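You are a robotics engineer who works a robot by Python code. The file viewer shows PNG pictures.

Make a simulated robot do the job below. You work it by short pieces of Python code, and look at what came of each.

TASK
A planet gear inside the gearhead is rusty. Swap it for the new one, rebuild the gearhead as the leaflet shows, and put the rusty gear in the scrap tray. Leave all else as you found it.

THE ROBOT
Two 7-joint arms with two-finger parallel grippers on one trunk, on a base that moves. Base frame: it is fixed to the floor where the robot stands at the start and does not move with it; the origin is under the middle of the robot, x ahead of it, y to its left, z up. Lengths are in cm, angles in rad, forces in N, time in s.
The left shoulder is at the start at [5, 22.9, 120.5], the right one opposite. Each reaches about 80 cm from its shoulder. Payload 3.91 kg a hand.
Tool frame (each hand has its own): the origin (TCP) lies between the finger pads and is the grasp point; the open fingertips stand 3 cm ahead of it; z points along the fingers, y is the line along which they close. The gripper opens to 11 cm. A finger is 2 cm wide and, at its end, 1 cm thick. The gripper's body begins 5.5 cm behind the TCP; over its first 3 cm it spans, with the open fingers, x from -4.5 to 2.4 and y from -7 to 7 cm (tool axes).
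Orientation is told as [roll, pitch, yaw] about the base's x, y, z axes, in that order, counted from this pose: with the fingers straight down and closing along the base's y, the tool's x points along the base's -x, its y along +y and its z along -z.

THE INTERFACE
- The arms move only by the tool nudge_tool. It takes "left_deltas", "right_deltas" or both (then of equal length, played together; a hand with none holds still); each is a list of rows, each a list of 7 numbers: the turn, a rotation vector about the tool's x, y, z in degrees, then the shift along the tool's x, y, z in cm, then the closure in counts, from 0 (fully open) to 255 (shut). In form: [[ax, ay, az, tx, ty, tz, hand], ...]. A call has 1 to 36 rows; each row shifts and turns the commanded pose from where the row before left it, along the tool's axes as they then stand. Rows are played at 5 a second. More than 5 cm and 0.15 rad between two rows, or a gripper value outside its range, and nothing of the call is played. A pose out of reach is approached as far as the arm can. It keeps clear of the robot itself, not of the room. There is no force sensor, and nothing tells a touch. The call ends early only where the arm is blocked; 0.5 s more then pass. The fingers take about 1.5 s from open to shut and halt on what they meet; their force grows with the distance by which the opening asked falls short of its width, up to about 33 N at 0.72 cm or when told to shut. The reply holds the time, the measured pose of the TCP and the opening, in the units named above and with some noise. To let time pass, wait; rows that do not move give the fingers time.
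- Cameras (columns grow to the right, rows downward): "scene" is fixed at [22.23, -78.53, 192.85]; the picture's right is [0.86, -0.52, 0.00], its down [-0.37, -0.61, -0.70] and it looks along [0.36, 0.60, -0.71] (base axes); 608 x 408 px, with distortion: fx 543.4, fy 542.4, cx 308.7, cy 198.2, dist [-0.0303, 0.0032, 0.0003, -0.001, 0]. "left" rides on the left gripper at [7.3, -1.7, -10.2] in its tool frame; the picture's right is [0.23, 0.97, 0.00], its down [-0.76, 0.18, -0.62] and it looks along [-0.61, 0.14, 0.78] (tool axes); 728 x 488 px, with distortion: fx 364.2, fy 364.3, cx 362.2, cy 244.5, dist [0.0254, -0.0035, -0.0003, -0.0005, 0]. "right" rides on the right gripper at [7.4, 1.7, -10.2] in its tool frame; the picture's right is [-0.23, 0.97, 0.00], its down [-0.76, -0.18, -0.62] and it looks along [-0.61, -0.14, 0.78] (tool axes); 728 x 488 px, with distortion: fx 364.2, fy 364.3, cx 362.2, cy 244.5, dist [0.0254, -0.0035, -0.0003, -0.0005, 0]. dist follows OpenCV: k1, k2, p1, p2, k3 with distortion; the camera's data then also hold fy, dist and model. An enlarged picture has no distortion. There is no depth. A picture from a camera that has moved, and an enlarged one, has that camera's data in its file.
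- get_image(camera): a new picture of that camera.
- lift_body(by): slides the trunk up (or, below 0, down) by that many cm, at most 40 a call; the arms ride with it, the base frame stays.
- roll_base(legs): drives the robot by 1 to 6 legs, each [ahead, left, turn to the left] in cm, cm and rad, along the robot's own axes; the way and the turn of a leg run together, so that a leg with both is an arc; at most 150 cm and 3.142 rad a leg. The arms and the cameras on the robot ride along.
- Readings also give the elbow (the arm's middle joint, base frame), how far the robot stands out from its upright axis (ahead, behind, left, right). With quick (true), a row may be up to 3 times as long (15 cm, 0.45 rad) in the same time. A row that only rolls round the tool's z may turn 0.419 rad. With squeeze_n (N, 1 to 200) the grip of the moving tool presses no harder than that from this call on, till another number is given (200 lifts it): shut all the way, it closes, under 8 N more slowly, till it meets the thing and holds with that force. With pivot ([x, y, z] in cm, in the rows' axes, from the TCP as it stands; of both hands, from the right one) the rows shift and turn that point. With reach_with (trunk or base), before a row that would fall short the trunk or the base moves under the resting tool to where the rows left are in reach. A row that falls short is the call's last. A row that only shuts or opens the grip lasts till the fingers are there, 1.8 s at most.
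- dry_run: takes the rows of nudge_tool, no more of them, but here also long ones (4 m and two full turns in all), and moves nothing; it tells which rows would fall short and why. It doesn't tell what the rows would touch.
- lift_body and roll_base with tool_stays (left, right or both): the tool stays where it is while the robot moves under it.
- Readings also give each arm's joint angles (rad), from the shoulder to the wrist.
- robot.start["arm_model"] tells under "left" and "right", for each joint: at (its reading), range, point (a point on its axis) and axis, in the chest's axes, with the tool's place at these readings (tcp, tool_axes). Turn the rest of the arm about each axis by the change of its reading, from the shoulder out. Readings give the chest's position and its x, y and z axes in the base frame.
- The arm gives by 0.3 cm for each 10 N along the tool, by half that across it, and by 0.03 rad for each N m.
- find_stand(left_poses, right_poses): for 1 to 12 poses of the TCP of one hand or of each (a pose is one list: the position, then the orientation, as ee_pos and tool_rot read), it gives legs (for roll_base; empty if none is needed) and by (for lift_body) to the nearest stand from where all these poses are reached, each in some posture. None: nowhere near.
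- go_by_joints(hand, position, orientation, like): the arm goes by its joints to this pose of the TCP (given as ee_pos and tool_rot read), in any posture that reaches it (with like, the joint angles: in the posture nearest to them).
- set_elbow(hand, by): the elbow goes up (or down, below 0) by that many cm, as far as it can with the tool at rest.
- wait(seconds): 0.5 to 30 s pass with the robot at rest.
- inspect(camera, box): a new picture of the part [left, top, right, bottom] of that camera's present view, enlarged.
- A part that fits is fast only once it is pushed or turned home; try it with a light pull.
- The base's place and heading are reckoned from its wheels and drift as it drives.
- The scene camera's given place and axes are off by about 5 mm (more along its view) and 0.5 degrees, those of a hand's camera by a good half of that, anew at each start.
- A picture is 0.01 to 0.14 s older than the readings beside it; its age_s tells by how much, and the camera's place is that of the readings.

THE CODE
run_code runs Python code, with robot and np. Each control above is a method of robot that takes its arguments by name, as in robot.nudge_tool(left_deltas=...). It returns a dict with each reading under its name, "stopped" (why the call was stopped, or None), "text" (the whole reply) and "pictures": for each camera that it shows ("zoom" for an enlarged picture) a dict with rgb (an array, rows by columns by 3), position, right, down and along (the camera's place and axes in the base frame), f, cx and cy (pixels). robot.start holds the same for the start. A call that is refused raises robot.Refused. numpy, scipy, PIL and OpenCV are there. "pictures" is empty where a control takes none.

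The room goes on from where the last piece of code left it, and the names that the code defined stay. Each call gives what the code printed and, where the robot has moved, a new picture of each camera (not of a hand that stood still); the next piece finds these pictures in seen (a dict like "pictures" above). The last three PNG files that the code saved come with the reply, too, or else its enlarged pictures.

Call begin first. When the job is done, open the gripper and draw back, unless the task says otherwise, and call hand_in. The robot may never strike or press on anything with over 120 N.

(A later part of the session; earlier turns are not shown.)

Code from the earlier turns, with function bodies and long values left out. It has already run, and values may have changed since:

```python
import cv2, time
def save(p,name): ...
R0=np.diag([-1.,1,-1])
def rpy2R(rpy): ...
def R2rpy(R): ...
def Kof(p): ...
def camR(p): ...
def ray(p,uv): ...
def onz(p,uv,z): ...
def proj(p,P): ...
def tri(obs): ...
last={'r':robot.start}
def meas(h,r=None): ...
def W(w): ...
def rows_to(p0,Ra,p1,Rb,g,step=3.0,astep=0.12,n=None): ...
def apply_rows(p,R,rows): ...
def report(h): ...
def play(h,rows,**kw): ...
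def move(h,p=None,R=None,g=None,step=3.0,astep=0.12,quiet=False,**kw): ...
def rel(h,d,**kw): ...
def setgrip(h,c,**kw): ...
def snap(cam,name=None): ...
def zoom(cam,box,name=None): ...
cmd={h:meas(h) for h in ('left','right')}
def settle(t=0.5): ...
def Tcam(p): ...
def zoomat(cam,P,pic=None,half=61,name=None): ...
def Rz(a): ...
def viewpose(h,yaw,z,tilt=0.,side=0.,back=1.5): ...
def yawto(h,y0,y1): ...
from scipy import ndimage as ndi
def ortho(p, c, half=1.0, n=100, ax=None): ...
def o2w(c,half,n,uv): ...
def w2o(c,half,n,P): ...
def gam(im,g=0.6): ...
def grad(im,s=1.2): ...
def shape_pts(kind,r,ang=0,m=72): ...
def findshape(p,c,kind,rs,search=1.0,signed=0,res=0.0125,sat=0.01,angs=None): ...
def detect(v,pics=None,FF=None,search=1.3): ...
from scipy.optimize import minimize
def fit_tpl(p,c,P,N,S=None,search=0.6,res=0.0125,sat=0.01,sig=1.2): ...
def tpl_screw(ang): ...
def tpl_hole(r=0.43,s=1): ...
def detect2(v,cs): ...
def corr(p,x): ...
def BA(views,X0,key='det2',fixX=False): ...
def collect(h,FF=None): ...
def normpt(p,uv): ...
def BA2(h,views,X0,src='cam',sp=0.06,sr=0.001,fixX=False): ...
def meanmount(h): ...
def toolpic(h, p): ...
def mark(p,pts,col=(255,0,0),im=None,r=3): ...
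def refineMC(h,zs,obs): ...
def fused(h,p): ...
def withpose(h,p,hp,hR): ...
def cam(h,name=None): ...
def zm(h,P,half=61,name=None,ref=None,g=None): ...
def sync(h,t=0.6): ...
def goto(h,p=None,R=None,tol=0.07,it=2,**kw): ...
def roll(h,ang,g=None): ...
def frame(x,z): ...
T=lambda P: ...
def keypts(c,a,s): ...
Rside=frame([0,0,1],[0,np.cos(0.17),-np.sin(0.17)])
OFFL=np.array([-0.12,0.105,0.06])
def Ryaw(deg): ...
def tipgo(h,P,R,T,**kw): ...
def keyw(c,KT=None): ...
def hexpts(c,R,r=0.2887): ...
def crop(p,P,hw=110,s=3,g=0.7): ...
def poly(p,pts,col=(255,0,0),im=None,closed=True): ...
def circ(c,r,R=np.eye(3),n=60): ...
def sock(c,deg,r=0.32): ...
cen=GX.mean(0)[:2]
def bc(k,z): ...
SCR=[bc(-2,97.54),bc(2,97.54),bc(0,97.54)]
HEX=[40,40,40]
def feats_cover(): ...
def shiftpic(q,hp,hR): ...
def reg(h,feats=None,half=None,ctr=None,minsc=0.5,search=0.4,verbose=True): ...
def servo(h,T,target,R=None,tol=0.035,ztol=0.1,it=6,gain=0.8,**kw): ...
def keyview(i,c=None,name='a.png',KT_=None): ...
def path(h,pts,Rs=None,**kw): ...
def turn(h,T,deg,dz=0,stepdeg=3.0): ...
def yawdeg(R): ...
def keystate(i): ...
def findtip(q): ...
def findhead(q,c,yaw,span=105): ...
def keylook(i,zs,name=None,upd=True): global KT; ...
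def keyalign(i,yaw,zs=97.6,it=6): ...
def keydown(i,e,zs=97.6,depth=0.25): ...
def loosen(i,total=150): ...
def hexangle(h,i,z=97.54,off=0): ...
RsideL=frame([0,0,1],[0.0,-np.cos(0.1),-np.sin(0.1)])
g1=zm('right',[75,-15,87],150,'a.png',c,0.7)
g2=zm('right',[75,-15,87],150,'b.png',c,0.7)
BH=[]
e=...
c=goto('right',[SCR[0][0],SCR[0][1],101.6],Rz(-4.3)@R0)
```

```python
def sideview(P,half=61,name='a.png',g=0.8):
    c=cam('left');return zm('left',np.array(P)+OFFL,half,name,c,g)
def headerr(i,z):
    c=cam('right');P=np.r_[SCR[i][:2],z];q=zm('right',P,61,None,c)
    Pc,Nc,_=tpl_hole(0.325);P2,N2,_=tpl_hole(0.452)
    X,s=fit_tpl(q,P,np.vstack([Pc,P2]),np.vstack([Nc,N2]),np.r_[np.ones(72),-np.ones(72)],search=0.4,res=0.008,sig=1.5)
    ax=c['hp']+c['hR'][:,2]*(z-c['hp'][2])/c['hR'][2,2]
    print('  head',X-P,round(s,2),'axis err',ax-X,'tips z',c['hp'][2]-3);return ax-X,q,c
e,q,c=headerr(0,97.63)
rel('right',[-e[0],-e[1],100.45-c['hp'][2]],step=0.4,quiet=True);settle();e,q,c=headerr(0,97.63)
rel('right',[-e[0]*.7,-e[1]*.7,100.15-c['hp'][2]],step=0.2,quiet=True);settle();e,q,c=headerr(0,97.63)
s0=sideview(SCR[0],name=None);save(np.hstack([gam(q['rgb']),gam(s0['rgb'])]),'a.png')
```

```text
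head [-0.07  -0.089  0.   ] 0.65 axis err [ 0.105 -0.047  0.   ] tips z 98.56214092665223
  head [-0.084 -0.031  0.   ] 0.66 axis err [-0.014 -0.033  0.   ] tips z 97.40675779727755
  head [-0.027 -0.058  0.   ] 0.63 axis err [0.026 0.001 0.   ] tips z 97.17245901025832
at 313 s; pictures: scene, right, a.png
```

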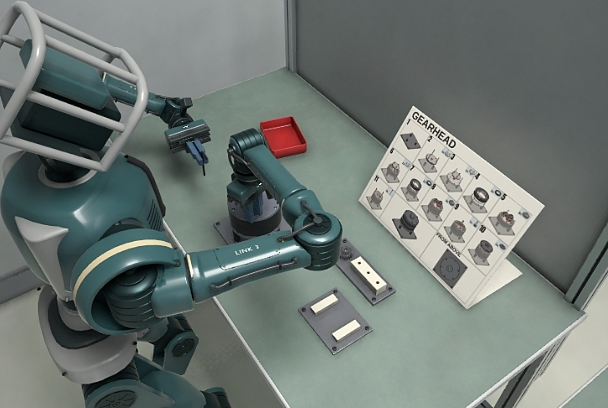

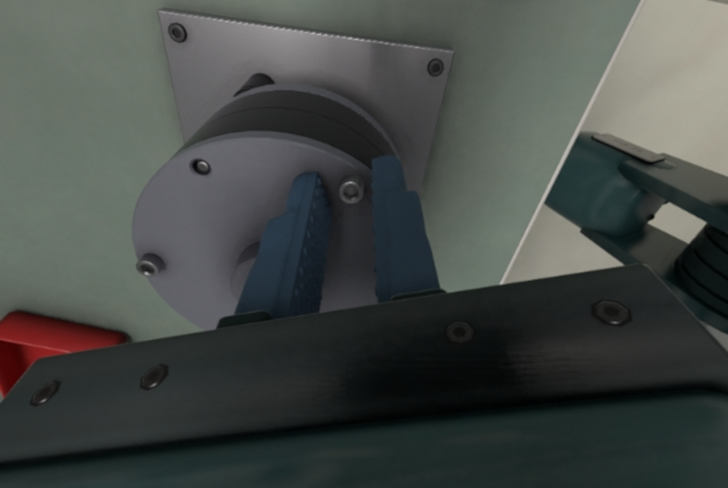

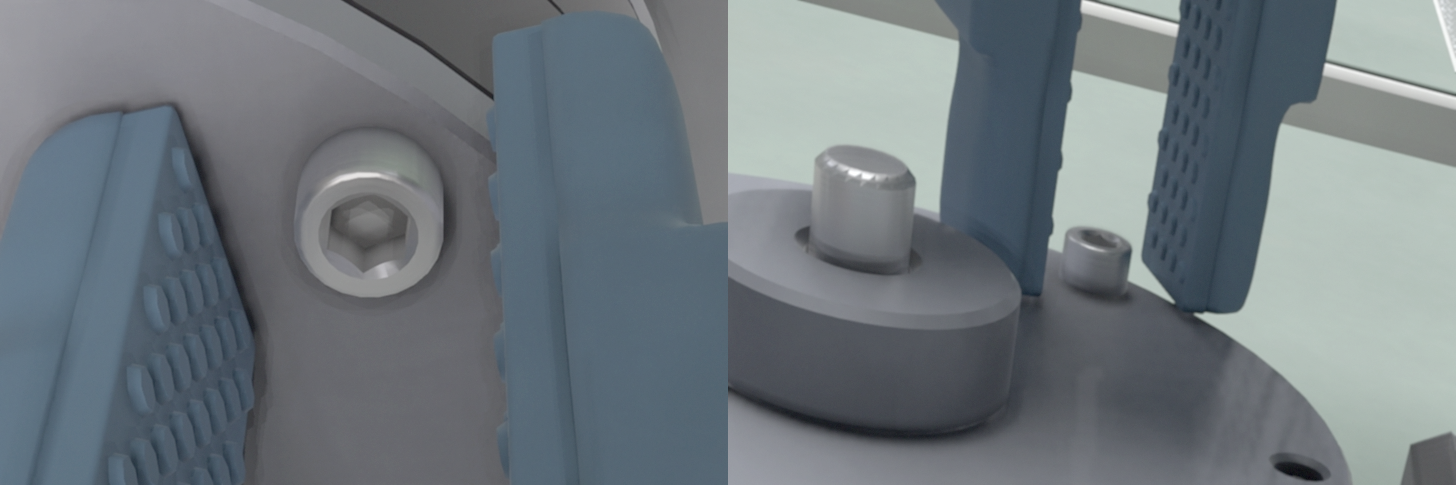

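```python
def stroke(ang=5.4,pitch=0.1,sq=20,op=1.8,back=True,rs=0.3):
    # ang>0: anticlockwise from above
    n=int(np.ceil(abs(ang)/rs/2));d=-np.degrees(ang)/(2*n)
    setq=[[0,0,0,0,0,0,255]]
    ok=play('right',setq,squeeze_n=sq);w0=last['r']['right_gripper_width']
    ok=ok and play('right',[[0,0,d,0,0,0,255]]*n+[[0,0,0,0,0,-pitch*ang/2/np.pi,255]]+[[0,0,d,0,0,0,255]]*n)
    r=last['r'];print('  stroke w',w0,r['right_gripper_width'],'p',r['right_ee_pos'],'q7',r['right_joint angles'][6],'ok',ok)
    if back and ok:
        play('right',[[0,0,0,0,0,0,W(op)]]);ok=roll('right',ang)
    return ok
rel('right',[0,0,0.08],quiet=True)
stroke();settle()
e,q,c=headerr(0,97.7);s1=sideview(SCR[0],name=None);save(np.hstack([gam(q['rgb']),gam(s1['rgb'])]),'a.png')
```

```text
stroke w 0.91 0.91 p [56.58, 4.45, 100.31] q7 -2.646 ok True
  head [-0.131 -0.018  0.   ] 0.59 axis err [ 0.053 -0.022  0.   ] tips z 97.39710725694641
at 324 s; pictures: scene, a.png
```

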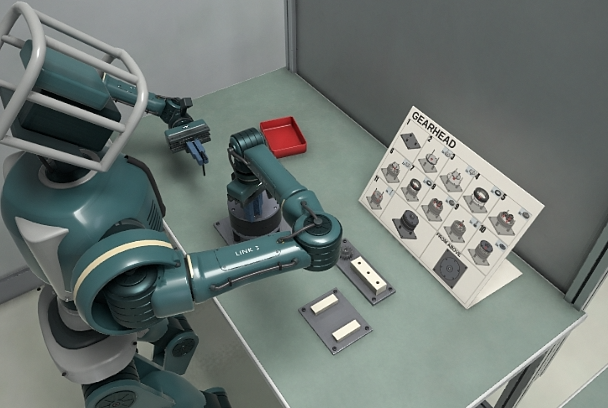

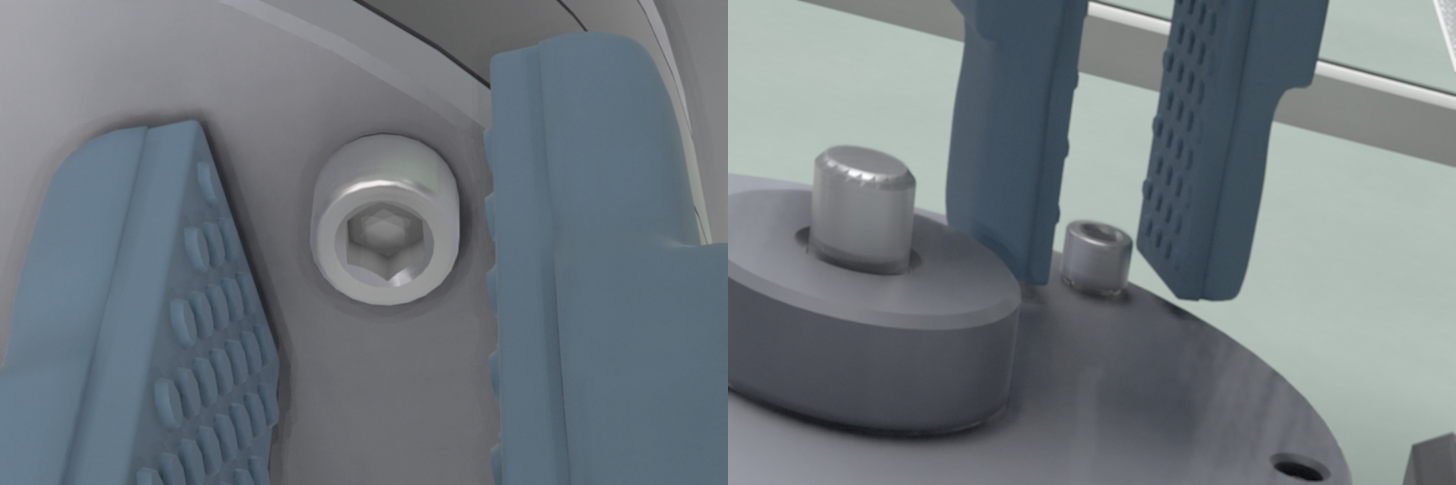

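```python
def sidebox(P,half=61):
    c=cam('left');u,v=proj(c,np.array(P)+OFFL)[0];hh=half*488/728;u=np.clip(u,half,728-half);v=np.clip(v,hh,488-hh)
    return [u-half,v-hh,u+half,v+hh],c
def sidepic(box,c): return withpose('left',zoom('left',box),c['hp'],c['hR'])
def headz(q,xy,z0,z1):
    # best height of a head's top (two circles) over a vertical line, small sideways slack
    g=np.log(q['rgb'].astype(float).mean(2)+8);gx=ndi.gaussian_filter(g,1.0,order=(0,1));gy=ndi.gaussian_filter(g,1.0,order=(1,0))
    best=(-1,)
    for z in np.arange(z0,z1,0.01):
        for dx in np.arange(-0.24,0.25,0.02):
            sc=0
            for r,dz in ((0.325,0),(0.47,-0.02)):
                U=proj(q,circ(np.array([xy[0]+dx,xy[1],z+dz]),r,n=32));T=np.roll(U,-1,0)-np.roll(U,1,0);N=np.c_[T[:,1],-T[:,0]];N/=np.linalg.norm(N,axis=1)[:,None]
                a=ndi.map_coordinates(gx,U.T[::-1],order=1)*N[:,0]+ndi.map_coordinates(gy,U.T[::-1],order=1)*N[:,1]
                sc+=np.sqrt(np.abs(a)).mean()
            if sc>best[0]: best=(sc,z,dx)
    return best
print(headz(s0,(SCR[0]+OFFL)[:2],97.4,98),headz(s1,(SCR[0]+OFFL)[:2],97.4,98))
box,cs=sidebox(SCR[0]+[0,0,0.4]);zs=headz(sidepic(box,cs),(SCR[0]+OFFL)[:2],97.4,98)[1];print(zs)
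ims=[]
for k in range(5):
    if not stroke(): break
    q=sidepic(box,cs);b=headz(q,(SCR[0]+OFFL)[:2],zs-0.1,zs+0.25);print(k,b);ims.append(crop(q,np.r_[(SCR[0]+OFFL)[:2],98],hw=70,s=2)['rgb'])
    dz=b[1]-zs;zs=b[1]
    if dz<0.03: break
save(np.hstack(ims),'a.png')
```

```text
(np.float64(0.672281899644988), np.float64(97.65000000000013), np.float64(-0.10000000000000006)) (np.float64(0.712297316799095), np.float64(97.74000000000018), np.float64(-0.08000000000000007))
97.74000000000018
  stroke w 0.86 0.85 p [56.53, 4.39, 100.33] q7 -2.646 ok True
0 (np.float64(0.6748304605513774), np.float64(97.83000000000028), np.float64(-0.08000000000000007))
  stroke w 0.86 0.86 p [56.55, 4.33, 100.34] q7 -2.641 ok True
1 (np.float64(0.6742227632428373), np.float64(97.91000000000038), np.float64(-0.08000000000000007))
  stroke w 0.87 0.86 p [56.58, 4.47, 100.57] q7 -2.635 ok True
2 (np.float64(0.6696332630291992), np.float64(98.00000000000048), np.float64(-0.08000000000000007))
  stroke w 0.9 0.89 p [56.65, 4.5, 100.62] q7 -2.641 ok True
3 (np.float64(0.6521494595450217), np.float64(98.09000000000059), np.float64(-0.06000000000000008))
  stroke w 0.91 0.89 p [56.63, 4.31, 100.72] q7 -2.637 ok True
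4 (np.float64(0.6874858124763903), np.float64(98.10000000000065), np.float64(-0.08000000000000007))
at 373 s; pictures: scene, right, a.png
```

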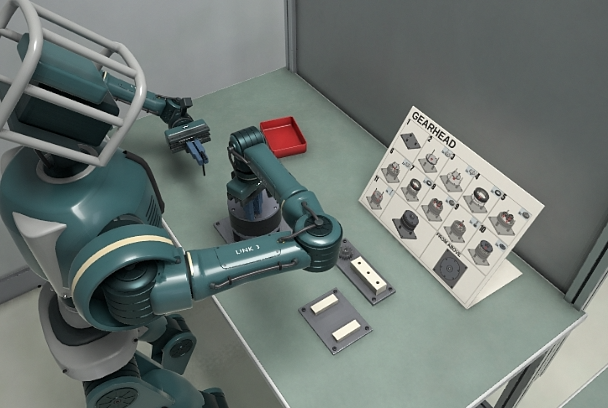

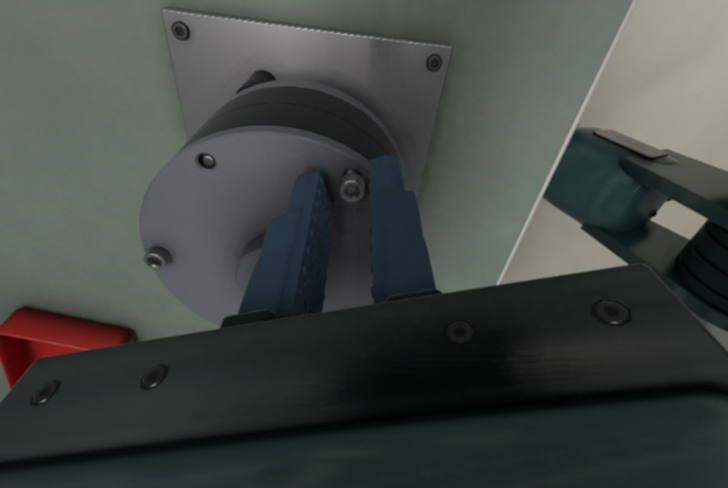

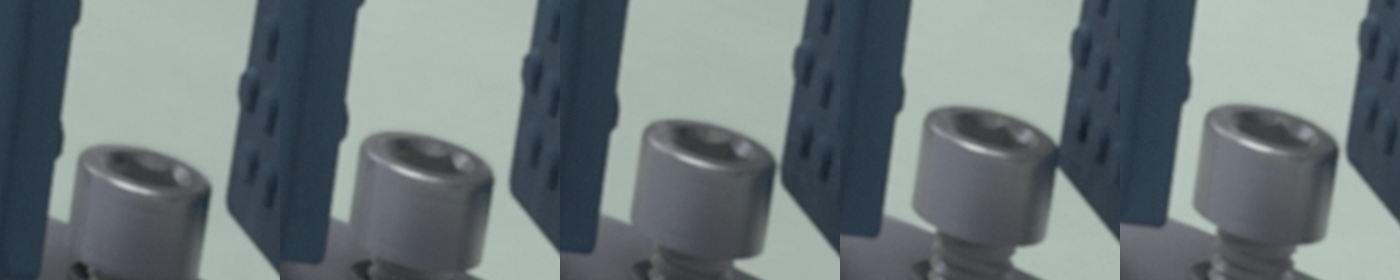

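```python
settle();e,q,c=headerr(0,98.1)
rel('right',[-e[0],-e[1],100.4-c['hp'][2]],step=0.2,quiet=True);settle();e,q,c=headerr(0,98.1)
setgrip('right',255,squeeze_n=15);settle();c0=cam('right');print(c0['hp'])
rel('right',[0,0,0.6],step=0.15,quiet=True);settle();c=cam('right');print(c['hp']-c0['hp'],last['r']['right_gripper_width'])
q=sidepic(box,cs);save(gam(q['rgb']),'a.png')
```

```text
head [-0.09  -0.006  0.   ] 0.67 axis err [0.033 0.006 0.   ] tips z 97.72435624973976
  head [-0.133 -0.027  0.   ] 0.68 axis err [0.036 0.014 0.   ] tips z 97.38377256528017
right width 0.91
[ 56.58    4.398 100.389]
[0.051 0.014 0.619] 0.91
at 378 s; pictures: scene, right, a.png
```

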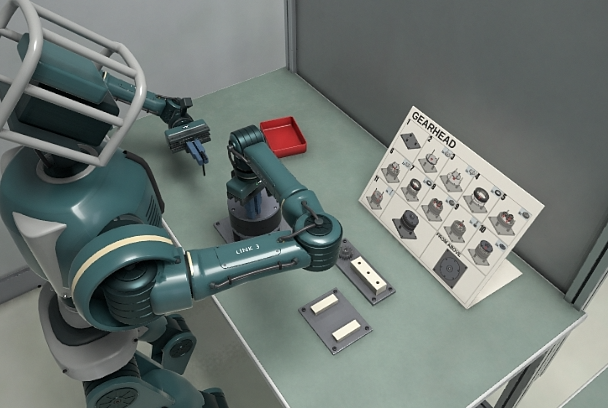

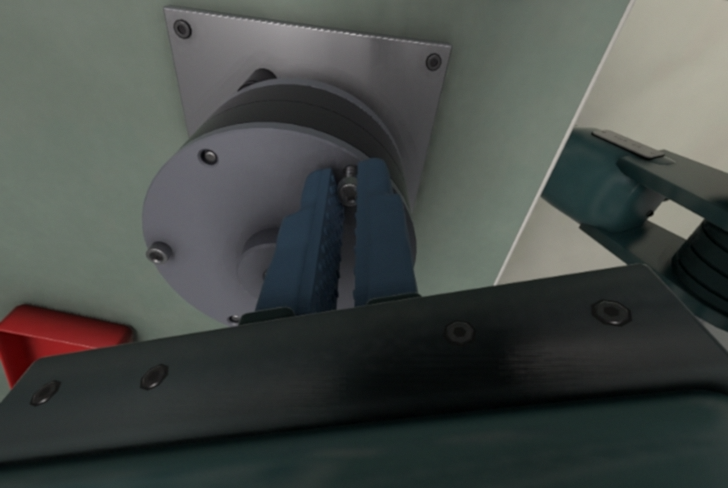

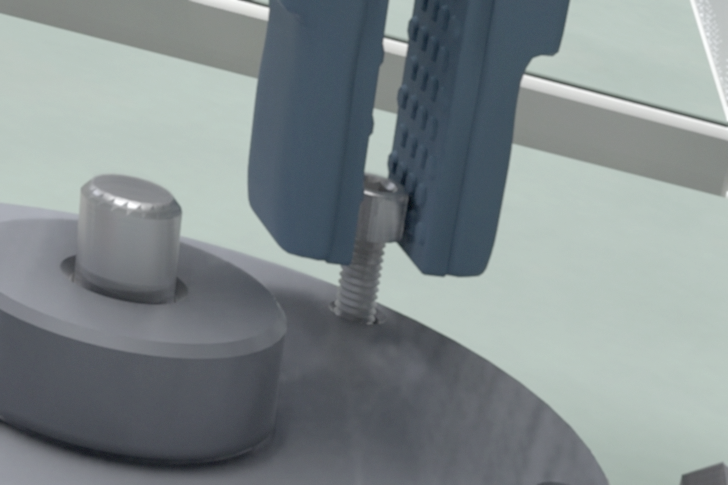

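```python
rel('right',[0,0,6.4],step=0.6);settle();c=cam('right');print(c['hp'])
q=zm('right',c['hp']+[0,0,-6],61,None,c)
s=sideview(SCR[0]+[0,0,2.5],90,None)
pts=[c['hp']+c['hR'][:,2]*z for z in (3,7,8,9)]
save(np.hstack([mark(q,pts,im=gam(q['rgb'])),mark(s,np.array(pts)+OFFL,im=gam(s['rgb']))]),'a.png')
```

```text
right p [ 56.48   4.38 107.3 ] rpy [ 0.003 -0.005  1.981] err [-0.061 -0.1   -0.202] aerr [ 0.003  0.005 -0.002] w 0.91 q [ 1.616  0.215 -1.429  1.803 -1.491  1.705  2.763]
[ 56.583   4.432 107.345]
at 381 s; pictures: scene, right, a.png
```

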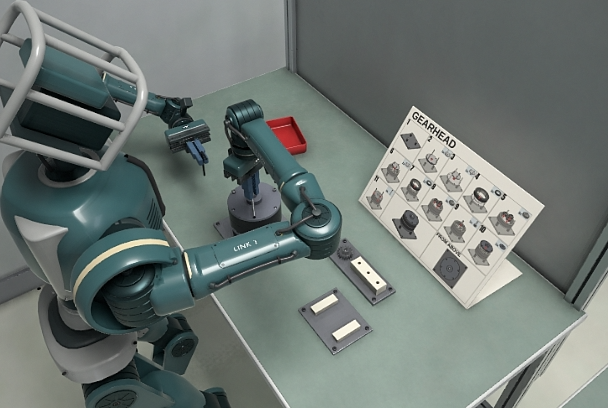

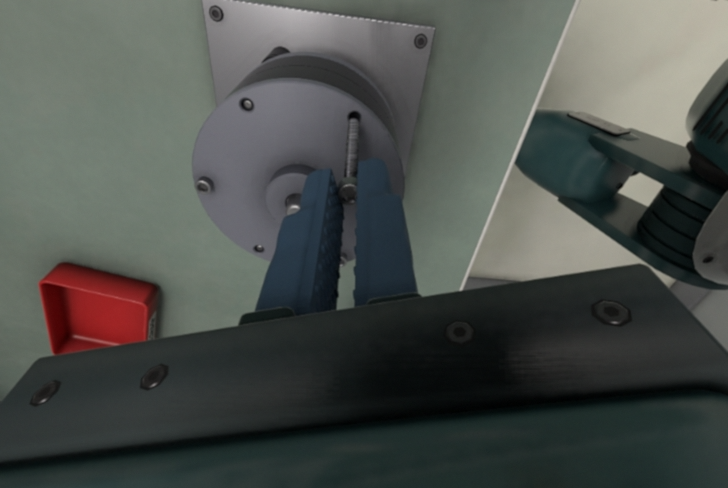

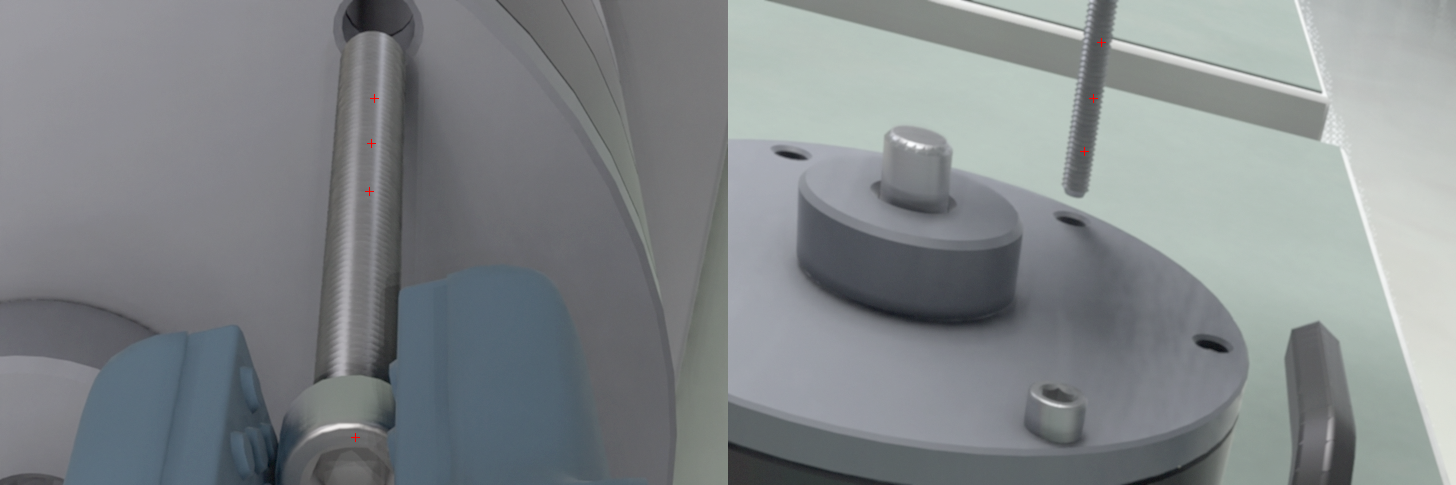

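```python
def arc(r,ctr_deg,span,n=40):
    a=np.radians(ctr_deg+np.linspace(-span,span,n));N=np.c_[np.cos(a),np.sin(a)];return r*N,N
def findtool(q,T,r,span=85,search=0.35,S=0):
    qt=withpose(q['h'],q,np.zeros(3),R0);P,N=arc(r,180,span)
    X,s=fit_tpl(qt,R0@T,P,N,S*np.ones(len(P)),search=search,res=0.01,sig=1.5);return R0@X,s
def screwlook(hole,rh,ST,name='a.png',upd=True,sgn=1,span=115):
    c=cam('right');t=c['hp']+c['hR']@ST;q=zm('right',t,61,None,c);s=0
    if upd:
        S2,s=findtool(q,ST,0.285,search=0.25)
        if s>0.45: ST=S2
    t=c['hp']+c['hR']@ST
    P,N=arc(rh,yawdeg(c['hR'])+180,span,60);X,s2=fit_tpl(q,hole,P,N,sgn*np.ones(len(P)),search=0.3,res=0.01,sig=1.5)
    e=t-X;print('  ST',ST,round(s,2),'hole',X-hole,round(s2,2),'err',e)
    if name:
        a=crop(q,t,hw=100,s=2);ia=poly(a,circ(t,0.285));poly(a,circ(X,rh),(0,255,0),ia);save(ia,name)
    return e,ST
BH=[np.r_[X[:2],88.26] for X in BH]
rel('right',[0,0,4],quiet=True);roll('right',-4.3)
ST=np.array([0,0,9.8])
tipgo('right',BH[0]+[0,0,13],Ryaw(0),ST,it=0);tipgo('right',BH[0]+[0,0,1.5],Ryaw(0),ST,it=1)
e,ST=screwlook(BH[0],0.42,ST,sgn=0)
```

```text
right at [ 74.773 -14.671 111.064] rpy [ 0.001  0.002 -0.009] e [-0.113 -0.254  0.004] ea [ 0.001  0.002 -0.009] w 0.91 q7 -2.342
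right at [ 74.774 -14.3    99.549] rpy [0.002 0.    0.   ] e [-0.112  0.117 -0.011] ea [0.002 0.    0.   ] w 0.91 q7 -2.335
  ST [ 0.028 -0.016  9.8  ] 0.81 hole [-0.055  0.075  0.   ] 0.68 err [-0.086  0.044  1.489]
at 390 s; pictures: scene, right, a.png
```

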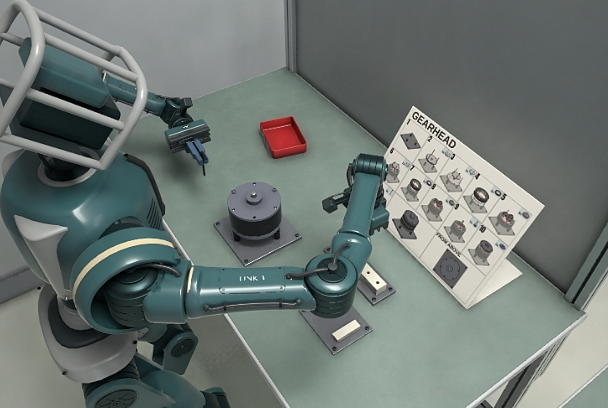

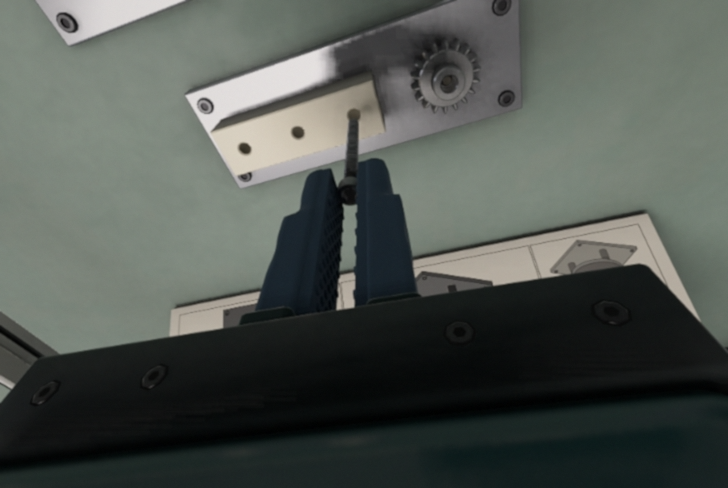

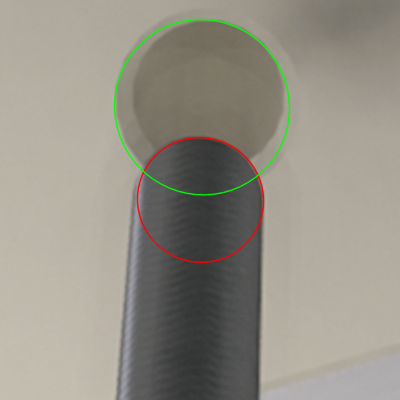

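```python
def screwin(hole,rh,ST,depth,sgn=1,tol=0.07,zoff=-0.08):
    H=np.array(hole)+[0,0,zoff]
    e,ST=screwlook(H,rh,ST,sgn=sgn)
    rel('right',[-e[0],-e[1],-(e[2]-0.55)],step=0.5,quiet=True)
    for k in range(4):
        settle();e,_=screwlook(H,rh,ST,upd=False,sgn=sgn,span=100)
        if np.hypot(*e[:2])<tol: break
        rel('right',[-0.75*e[0],-0.75*e[1],0],quiet=True)
    if np.hypot(*e[:2])>0.11: print('not aligned');return None
    rel('right',[-0.4*e[0],-0.4*e[1],-e[2]-0.3],step=0.15,quiet=True);settle()
    c=cam('right');dz=(c['hp']+c['hR']@ST)[2]-H[2];print('  depth',dz,'w',last['r']['right_gripper_width'])
    if dz>-0.15: print('blocked?');return None
    rel('right',[0,0,-depth-dz-zoff],step=0.4,quiet=True);settle();c=cam('right');print('  depth',(c['hp']+c['hR']@ST)[2]-hole[2])
    return ST
def headtop(xy,z0,z1,r=0.47):
    pass
ok=screwin(BH[0],0.35,ST,2.0)
if ok is not None:
    c=cam('right');qa=zm('right',c['hp']+[0,0,-2.5],61,None,c)
    setgrip('right',W(2.0));settle();c=cam('right');qb=zm('right',c['hp']+[0,0,-2.5],61,None,c);save(np.hstack([gam(qa['rgb']),gam(qb['rgb'])]),'b.png');print(c['hp'])
```

```text
ST [ 0.028 -0.015  9.8  ] 0.81 hole [-0.09  0.11  0.  ] 0.73 err [-0.052  0.01   1.569]
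  ST [ 0.028 -0.015  9.8  ] 0 hole [-0.029  0.011  0.   ] 0.52 err [0.136 0.156 0.483]
  ST [ 0.028 -0.015  9.8  ] 0 hole [ 0.233 -0.125  0.   ] 0.55 err [-0.207  0.095  0.455]
  ST [ 0.028 -0.015  9.8  ] 0 hole [-0.078 -0.015  0.   ] 0.52 err [ 0.131 -0.079  0.469]
  ST [ 0.028 -0.015  9.8  ] 0 hole [ 0.221 -0.247  0.   ] 0.54 err [-0.227  0.099  0.512]
not aligned
at 395 s; pictures: scene, right, a.png
```

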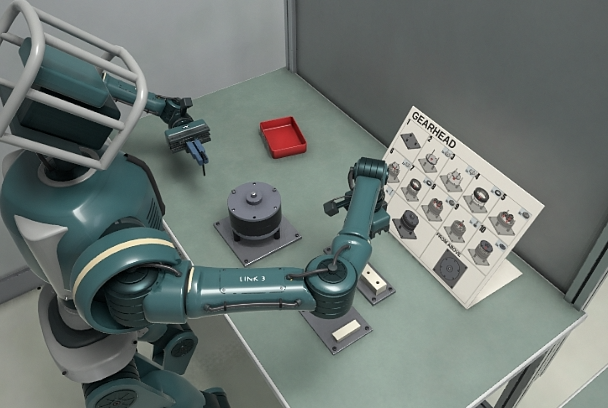

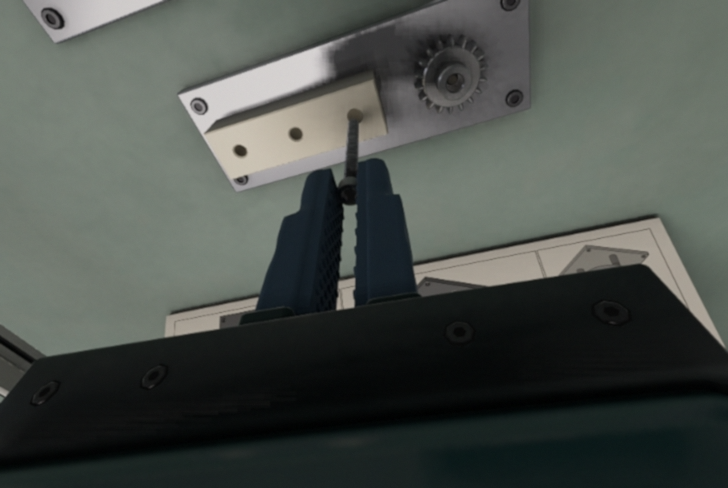

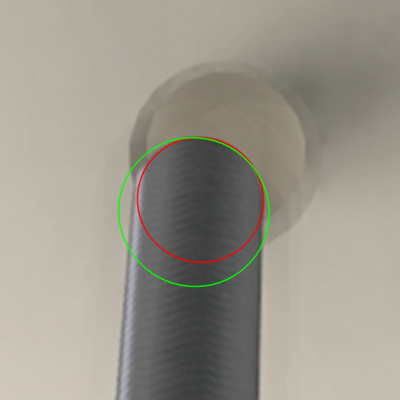

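```python
def hullmask(q,polys,dil=7):
    m=np.zeros(q['rgb'].shape[:2],'u1')
    for pts in polys:
        U=proj(q,pts);cv2.fillConvexPoly(m,cv2.convexHull(np.clip(U,-5000,5000).round().astype('i4')),255)
    return cv2.dilate(m,np.ones((2*dil+1,2*dil+1),'u1'))
def fit_tpl(p,c,P,N,S=None,search=0.6,res=0.0125,sat=0.01,sig=1.2,mask=None):
    half=search+np.abs(P).max()+0.12;n=2*int(half/res);half=n*res/2
    im=ortho(p,c,half,n);gx,gy=grad(im,sig);Gx=-gy;Gy=-gx
    valid=np.full(p['rgb'].shape[:2],255,'u1');valid[:4]=0;valid[-4:]=0;valid[:,:4]=0;valid[:,-4:]=0
    if mask is not None: valid[mask>0]=0
    pm=dict(p);pm['rgb']=valid;v=ndi.minimum_filter(ortho(pm,c,half,n),5)>200;Gx=Gx*v;Gy=Gy*v
    w=1/(np.hypot(Gx,Gy)+sat);Ux=(Gx*w).astype('f4');Uy=(Gy*w).astype('f4')
    S=np.zeros(len(P)) if S is None else S
    k=int(search/res);mid=n//2;acc=np.zeros((2*k+1,2*k+1),'f4')
    for q,nn,s in zip(P,N,S):
        i=mid+int(round(-q[0]/res));j=mid+int(round(-q[1]/res))
        d=Ux[i-k:i+k+1,j-k:j+k+1]*nn[0]+Uy[i-k:i+k+1,j-k:j+k+1]*nn[1]
        acc+= d*np.abs(d)*s if s else d*d
    ij=np.unravel_index(acc.argmax(),acc.shape);X=o2w(c,half,n,(mid-k+ij[1],mid-k+ij[0]))
    def sc(x):
        d=P+x-np.array(c)[:2];u=(-d[:,1]+half)/res-0.5;v=(-d[:,0]+half)/res-0.5
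        g=ndi.map_coordinates(Gx,[v,u],order=1)*N[:,0]+ndi.map_coordinates(Gy,[v,u],order=1)*N[:,1]
        g=np.where(S!=0,np.maximum(g*S,0),np.abs(g))
        return -np.mean(np.sqrt(g+1e-3))
    x0=X[:2];o=minimize(sc,x0,method='Nelder-Mead',options=dict(initial_simplex=np.vstack([x0,x0+np.diag([.01,.01])]),xatol=5e-4,fatol=1e-7))
    x=o.x if np.linalg.norm(o.x-x0)<0.04 else x0
    return np.array([x[0],x[1],c[2]]),float(acc[ij]/len(P))
def screwlook(hole,rh,ST,name='a.png',upd=True,sgn=1,span=115):
    c=cam('right');t=c['hp']+c['hR']@ST;q=zm('right',t,61,None,c);s=0
    if upd:
        S2,s=findtool(q,ST,0.285,search=0.25)
        if s>0.45: ST=S2
    t=c['hp']+c['hR']@ST
    m=hullmask(q,[circ(t,0.31)+circ(c['hp']+c['hR']@[0,0,3],0.31)],4)
    P,N=arc(rh,yawdeg(c['hR'])+180,span,60);X,s2=fit_tpl(q,hole,P,N,sgn*np.ones(len(P)),search=0.3,res=0.01,sig=1.5,mask=m)
    e=t-X;print('  ST',ST,round(s,2),'hole',X-hole,round(s2,2),'err',e)
    if name:
        a=crop(q,t,hw=100,s=2);ia=poly(a,circ(t,0.285));poly(a,circ(X,rh),(0,255,0),ia);save(ia,name)
    return e,ST
ok=screwin(BH[0],0.35,ST,2.0)
if ok is not None:
    c=cam('right');qa=zm('right',c['hp']+[0,0,-2.5],61,None,c)
    setgrip('right',W(2.0));settle();c=cam('right');qb=zm('right',c['hp']+[0,0,-2.5],61,None,c);save(np.hstack([gam(qa['rgb']),gam(qb['rgb'])]),'b.png');print(c['hp'])
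```

```text
ST [ 0.024 -0.008  9.8  ] 0.68 hole [-0.031  0.11   0.   ] 0.56 err [ 0.248 -0.117  0.514]
  ST [ 0.024 -0.008  9.8  ] 0 hole [-0.006 -0.043  0.   ] 0.52 err [-0.03   0.     0.552]
  depth -0.2521442313344977 w 0.91
  depth -2.005673527597878
right width 2.01
[ 74.811 -14.559  96.054]
at 402 s; pictures: scene, right, a.png, b.png
```

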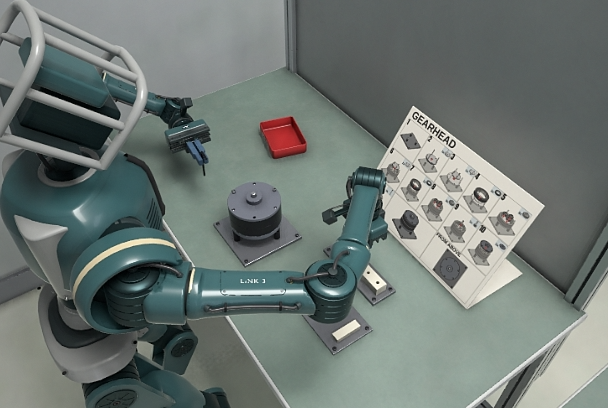

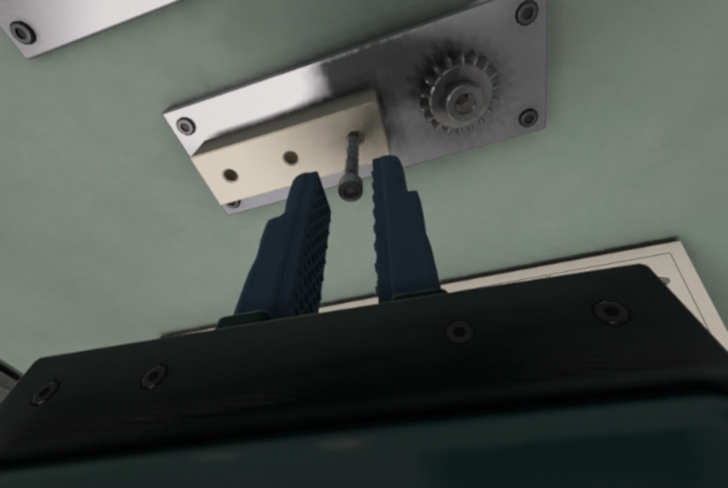

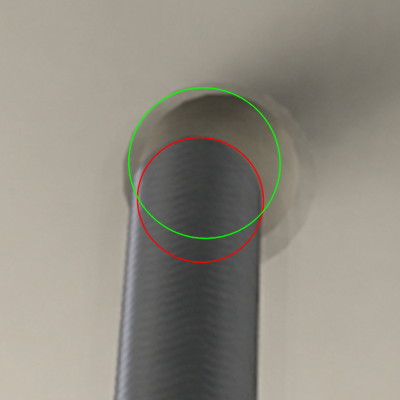

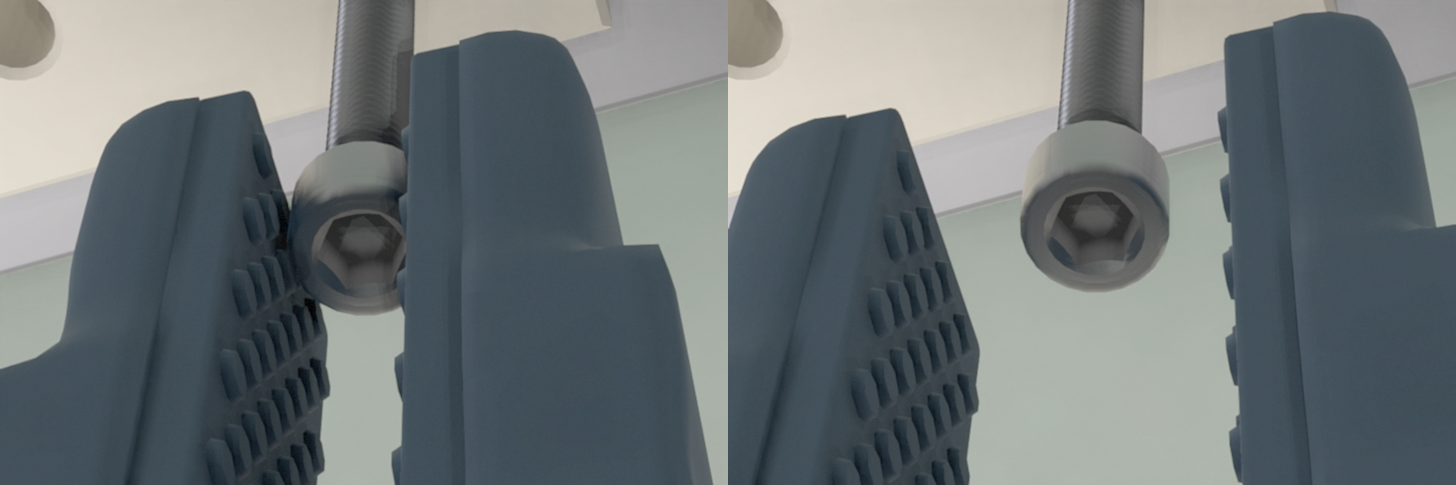

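```python
def q7(h='right'): return last['r'][h+'_joint angles'][6]
def unscrew(i):
    move('right',np.r_[SCR[i][:2],107],[0,0,0],quiet=True);roll('right',2.7-q7())
    R=Rz(R2rpy(cmd['right'][1])[2])@R0
    c=goto('right',np.r_[SCR[i][:2],101.6],R,it=1)
    e,q,c=headerr(i,97.63);rel('right',[-e[0],-e[1],100.5-c['hp'][2]],step=0.4,quiet=True);settle();e,q,c=headerr(i,97.63)
    rel('right',[-e[0]*.7,-e[1]*.7,100.22-c['hp'][2]],step=0.2,quiet=True);settle();e,q,c=headerr(i,97.63)
    if np.hypot(*e[:2])>0.15: return False
    box,cs=sidebox(SCR[i]+[0,0,0.4]);xy=(SCR[i]+OFFL)[:2];ims=[]
    q=sidepic(box,cs);ims.append(crop(q,np.r_[xy,98],hw=70,s=1)['rgb'])
    for k in range(6):
        if not stroke(): return False
        q=sidepic(box,cs);ims.append(crop(q,np.r_[xy,98],hw=70,s=1)['rgb'])
    save(np.hstack(ims),'b.png')
    settle();e,q,c=headerr(i,98.1)
    rel('right',[-e[0],-e[1],100.4-c['hp'][2]],step=0.2,quiet=True);settle();e,q,c=headerr(i,98.1)
    setgrip('right',255,squeeze_n=15);settle();c0=cam('right')
    rel('right',[0,0,0.6],step=0.15,quiet=True);settle();c=cam('right');print(c['hp']-c0['hp'],last['r']['right_gripper_width'])
    save(gam(sidepic(box,cs)['rgb']),'a.png');return True
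rel('right',[0,0,3],step=1,quiet=True);move('right',[70,-8,108],[0,0,0],quiet=True)
goto('left',[52,32,100.5],RsideL,it=0)
print(unscrew(1))
```

```text
left at [ 51.978  32.151 100.618] rpy [0.033 1.469 1.6  ] e [-0.022  0.151  0.118] ea [ 0.002  0.003 -0.004] w 0.38 q7 -2.135
right at [ 56.259  14.568 101.561] rpy [ 0.003 -0.002  2.067] e [ 0.265  0.129 -0.039] ea [0.    0.004 0.001] w 2.01 q7 2.676
  head [-0.033  0.059  0.   ] 0.67 axis err [0.283 0.071 0.   ] tips z 98.56125665755634
  head [-0.06  0.04  0.  ] 0.64 axis err [0.132 0.056 0.   ] tips z 97.66317295129899
  head [-0.083 -0.049  0.   ] 0.65 axis err [-0.055  0.041  0.   ] tips z 97.10163091183824
  stroke w 0.89 0.89 p [55.83, 14.49, 100.15] q7 -2.7 ok True
  stroke w 0.89 0.89 p [55.94, 14.57, 100.32] q7 -2.697 ok True
  stroke w 0.85 0.85 p [55.93, 14.59, 100.34] q7 -2.702 ok True
  stroke w 0.89 0.89 p [55.81, 14.39, 100.34] q7 -2.7 ok True
  stroke w 0.9 0.87 p [55.86, 14.56, 100.53] q7 -2.7 ok True
  stroke w 0.89 0.88 p [55.87, 14.45, 100.62] q7 -2.698 ok True
  head [-0.158  0.033  0.   ] 0.62 axis err [-0.011  0.059  0.   ] tips z 97.69310485179952
  head [-0.164 -0.04   0.   ] 0.62 axis err [-0.055  0.005  0.   ] tips z 97.32171350200315
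right width 0.89
[-0.006  0.011  0.619] 0.89
True
at 480 s; pictures: scene, right, left, b.png, a.png
```

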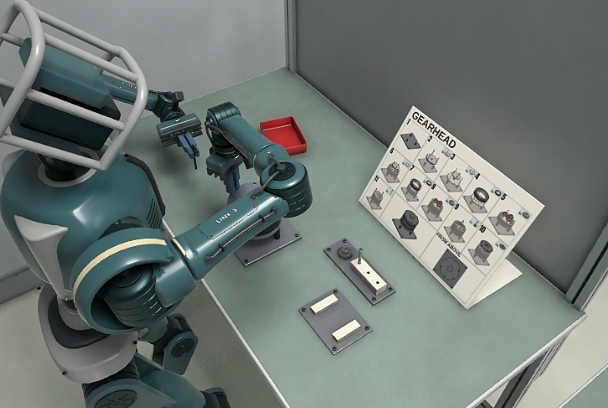

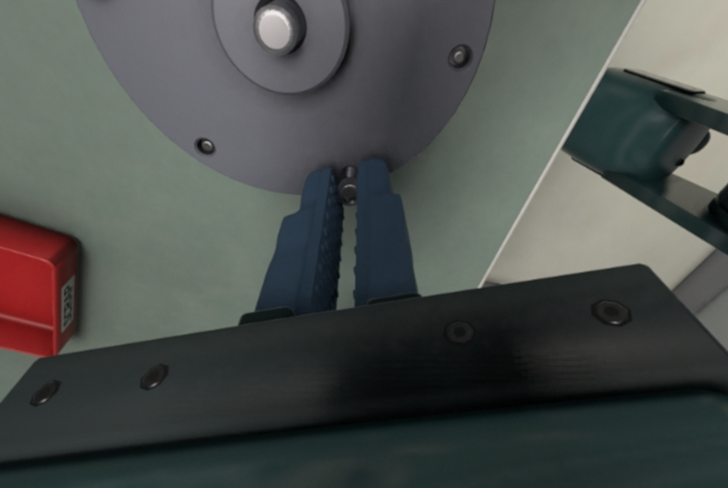

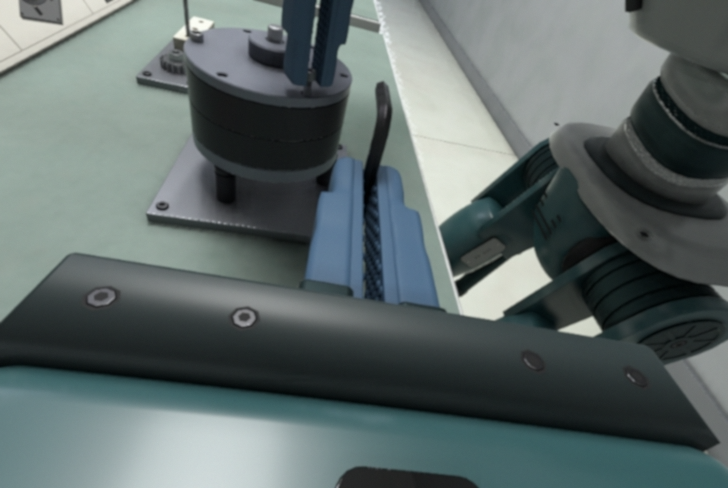

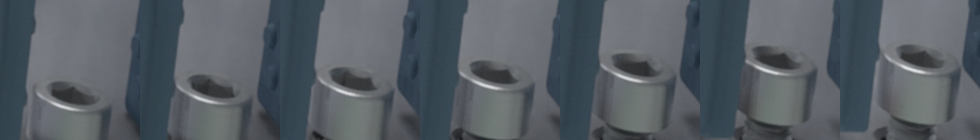

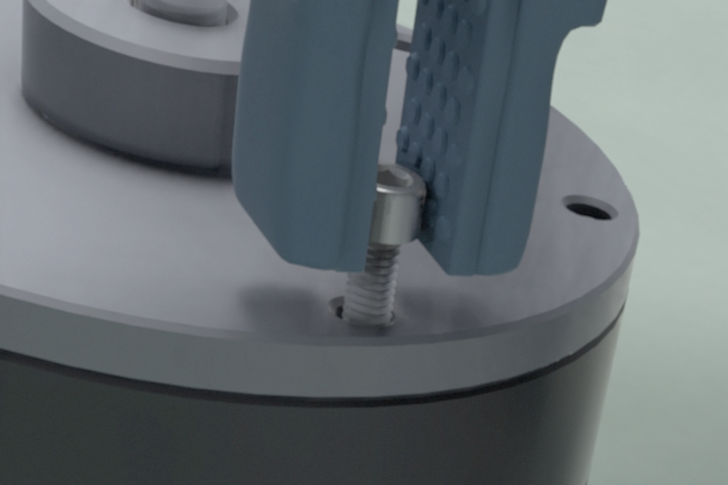

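```python
def toblock(j):
    rel('right',[0,0,6.6],step=0.6,quiet=True);rel('right',[0,0,4],quiet=True);roll('right',R2rpy(cmd['right'][1])[2]-2*np.pi if R2rpy(cmd['right'][1])[2]>1 else R2rpy(cmd['right'][1])[2])
    ST=np.array([0,0,9.8])
    tipgo('right',BH[j]+[0,0,13],Ryaw(0),ST,it=0);tipgo('right',BH[j]+[0,0,1.5],Ryaw(0),ST,it=1)
    ok=screwin(BH[j],0.35,ST,2.1)
    if ok is None: return False
    setgrip('right',W(1.8));rel('right',[0,0,3],step=1,quiet=True);return True
if toblock(2):
    snap('right','c.png')
    move('right',[70,-8,108],[0,0,0],quiet=True);print(unscrew(2))
```

```text
right at [ 75.541 -21.277 111.386] rpy [ 0.002 -0.003 -0.005] e [0.19  0.08  0.326] ea [ 0.002 -0.003 -0.005] w 0.89 q7 -2.487
right at [ 75.445 -21.455  99.524] rpy [-0.006  0.001  0.004] e [ 0.094 -0.098 -0.036] ea [-0.006  0.001  0.004] w 0.89 q7 -2.484
  ST [-0.085 -0.016  9.8  ] 0.86 hole [-0.047 -0.199  0.   ] 0.68 err [0.22  0.029 1.544]
  ST [-0.085 -0.016  9.8  ] 0 hole [-0.007 -0.145  0.   ] 0.43 err [-0.123  0.116  0.624]
  ST [-0.085 -0.016  9.8  ] 0 hole [-0.064 -0.15   0.   ] 0.44 err [-0.026  0.045  0.644]
  depth -0.4208570240446363 w 0.89
  depth -2.0680531004377656
right width 1.8
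right at [ 65.028  10.158 101.494] rpy [0.008 0.006 1.764] e [ 0.015  0.146 -0.106] ea [-0.007  0.006 -0.004] w 1.8 q7 2.698
  head [-0.102  0.025  0.   ] 0.61 axis err [0.093 0.094 0.   ] tips z 98.49417531725766
  head [-0.011 -0.081  0.   ] 0.64 axis err [0.135 0.028 0.   ] tips z 97.68548903096315
  head [-0.041  0.021  0.   ] 0.64 axis err [ 0.019 -0.083  0.   ] tips z 97.20693725441923
  stroke w 0.84 0.83 p [64.98, 9.91, 100.3] q7 -2.695 ok True
  stroke w 0.83 0.82 p [64.93, 10.04, 100.32] q7 -2.693 ok True
  stroke w 0.89 0.85 p [65.1, 10.09, 100.48] q7 -2.698 ok True
  stroke w 0.91 0.86 p [64.96, 10.14, 100.5] q7 -2.695 ok True
  stroke w 0.93 0.88 p [65.08, 10.03, 100.63] q7 -2.691 ok True
  stroke w 0.9 0.91 p [65.01, 9.97, 100.69] q7 -2.695 ok True
  head [ 0.016 -0.043  0.   ] 0.62 axis err [-0.049 -0.049  0.   ] tips z 97.8338704415938
  head [-0.01  -0.103  0.   ] 0.6 axis err [0.002 0.075 0.   ] tips z 97.33297658365842
right width 0.91
[-0.     0.047  0.631] 0.9
True
at 579 s; pictures: scene, right, c.png, b.png, a.png
```

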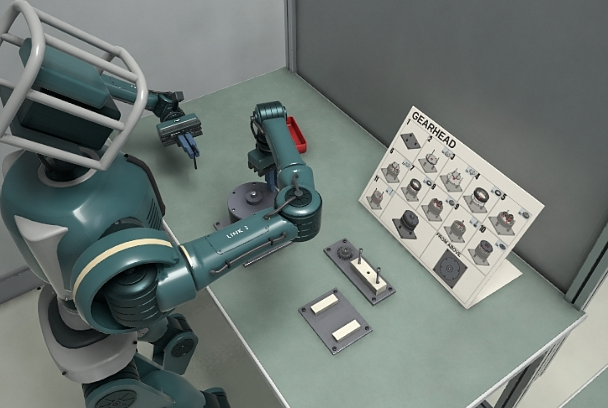

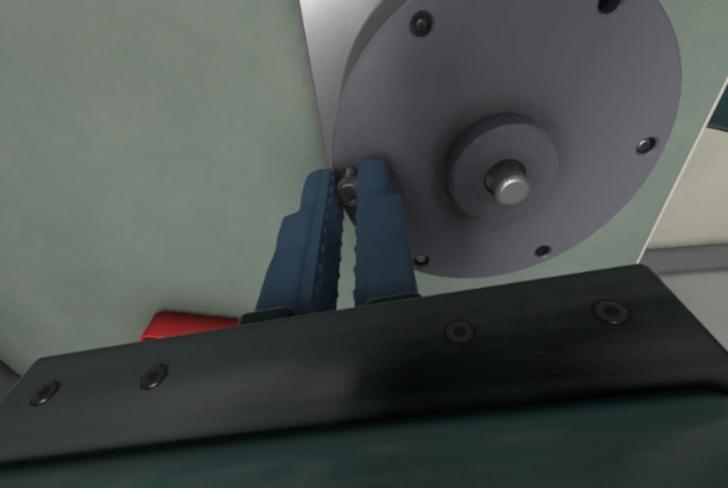

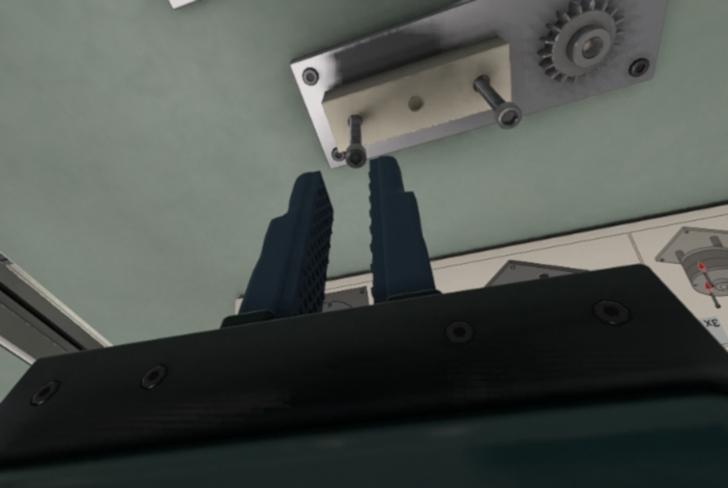

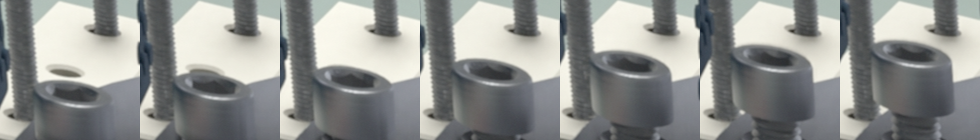

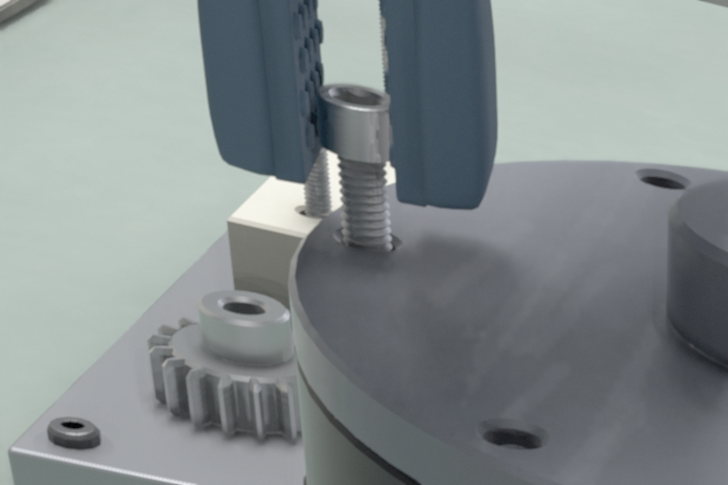

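```python
if toblock(1):
    snap('right','c.png')
    move('right',[70,-8,108],[0,0,0],quiet=True);setgrip('right',W(5.6))
    c=goto('right',[cen[0],cen[1],105],[0,0,0],it=1)
    q=zm('right',[cen[0],cen[1],98],130,None,c)
    im=gam(q['rgb']);poly(q,circ([cen[0],cen[1],98.4],2.0),im=im);poly(q,circ([cen[0],cen[1],96.9],6.6),im=im)
    s=sideview([cen[0],cen[1],96],110,None);im2=gam(s['rgb'])
    for z,r in ((98.4,2.0),(96.9,6.6),(96.2,6.6)): poly(s,circ(np.r_[cen,z]+OFFL,r),im=im2)
    save(np.hstack([im,im2]),'a.png')
```

```text
right at [ 75.091 -17.808 111.279] rpy [-0.011  0.    -0.008] e [-0.034  0.076  0.219] ea [-0.011  0.    -0.008] w 0.9 q7 -2.403
right at [ 75.094 -17.891  99.536] rpy [0.002 0.005 0.001] e [-0.03  -0.007 -0.024] ea [0.002 0.005 0.001] w 0.9 q7 -2.41
  ST [-0.033 -0.023  9.8  ] 0.82 hole [-0.009  0.058  0.   ] 0.63 err [-0.04  -0.072  1.556]
  ST [-0.033 -0.023  9.8  ] 0 hole [ 0.007 -0.078  0.   ] 0.39 err [0.019 0.038 0.403]
  depth -0.21097402505945695 w 0.9
  depth -2.159632037704611
right width 1.82
right width 5.63
right at [ 59.265   9.72  104.912] rpy [-0.005 -0.002  0.001] e [ 0.04   0.098 -0.088] ea [-0.005 -0.002  0.001] w 5.63 q7 -1.613
at 606 s; pictures: scene, right, c.png, a.png
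```

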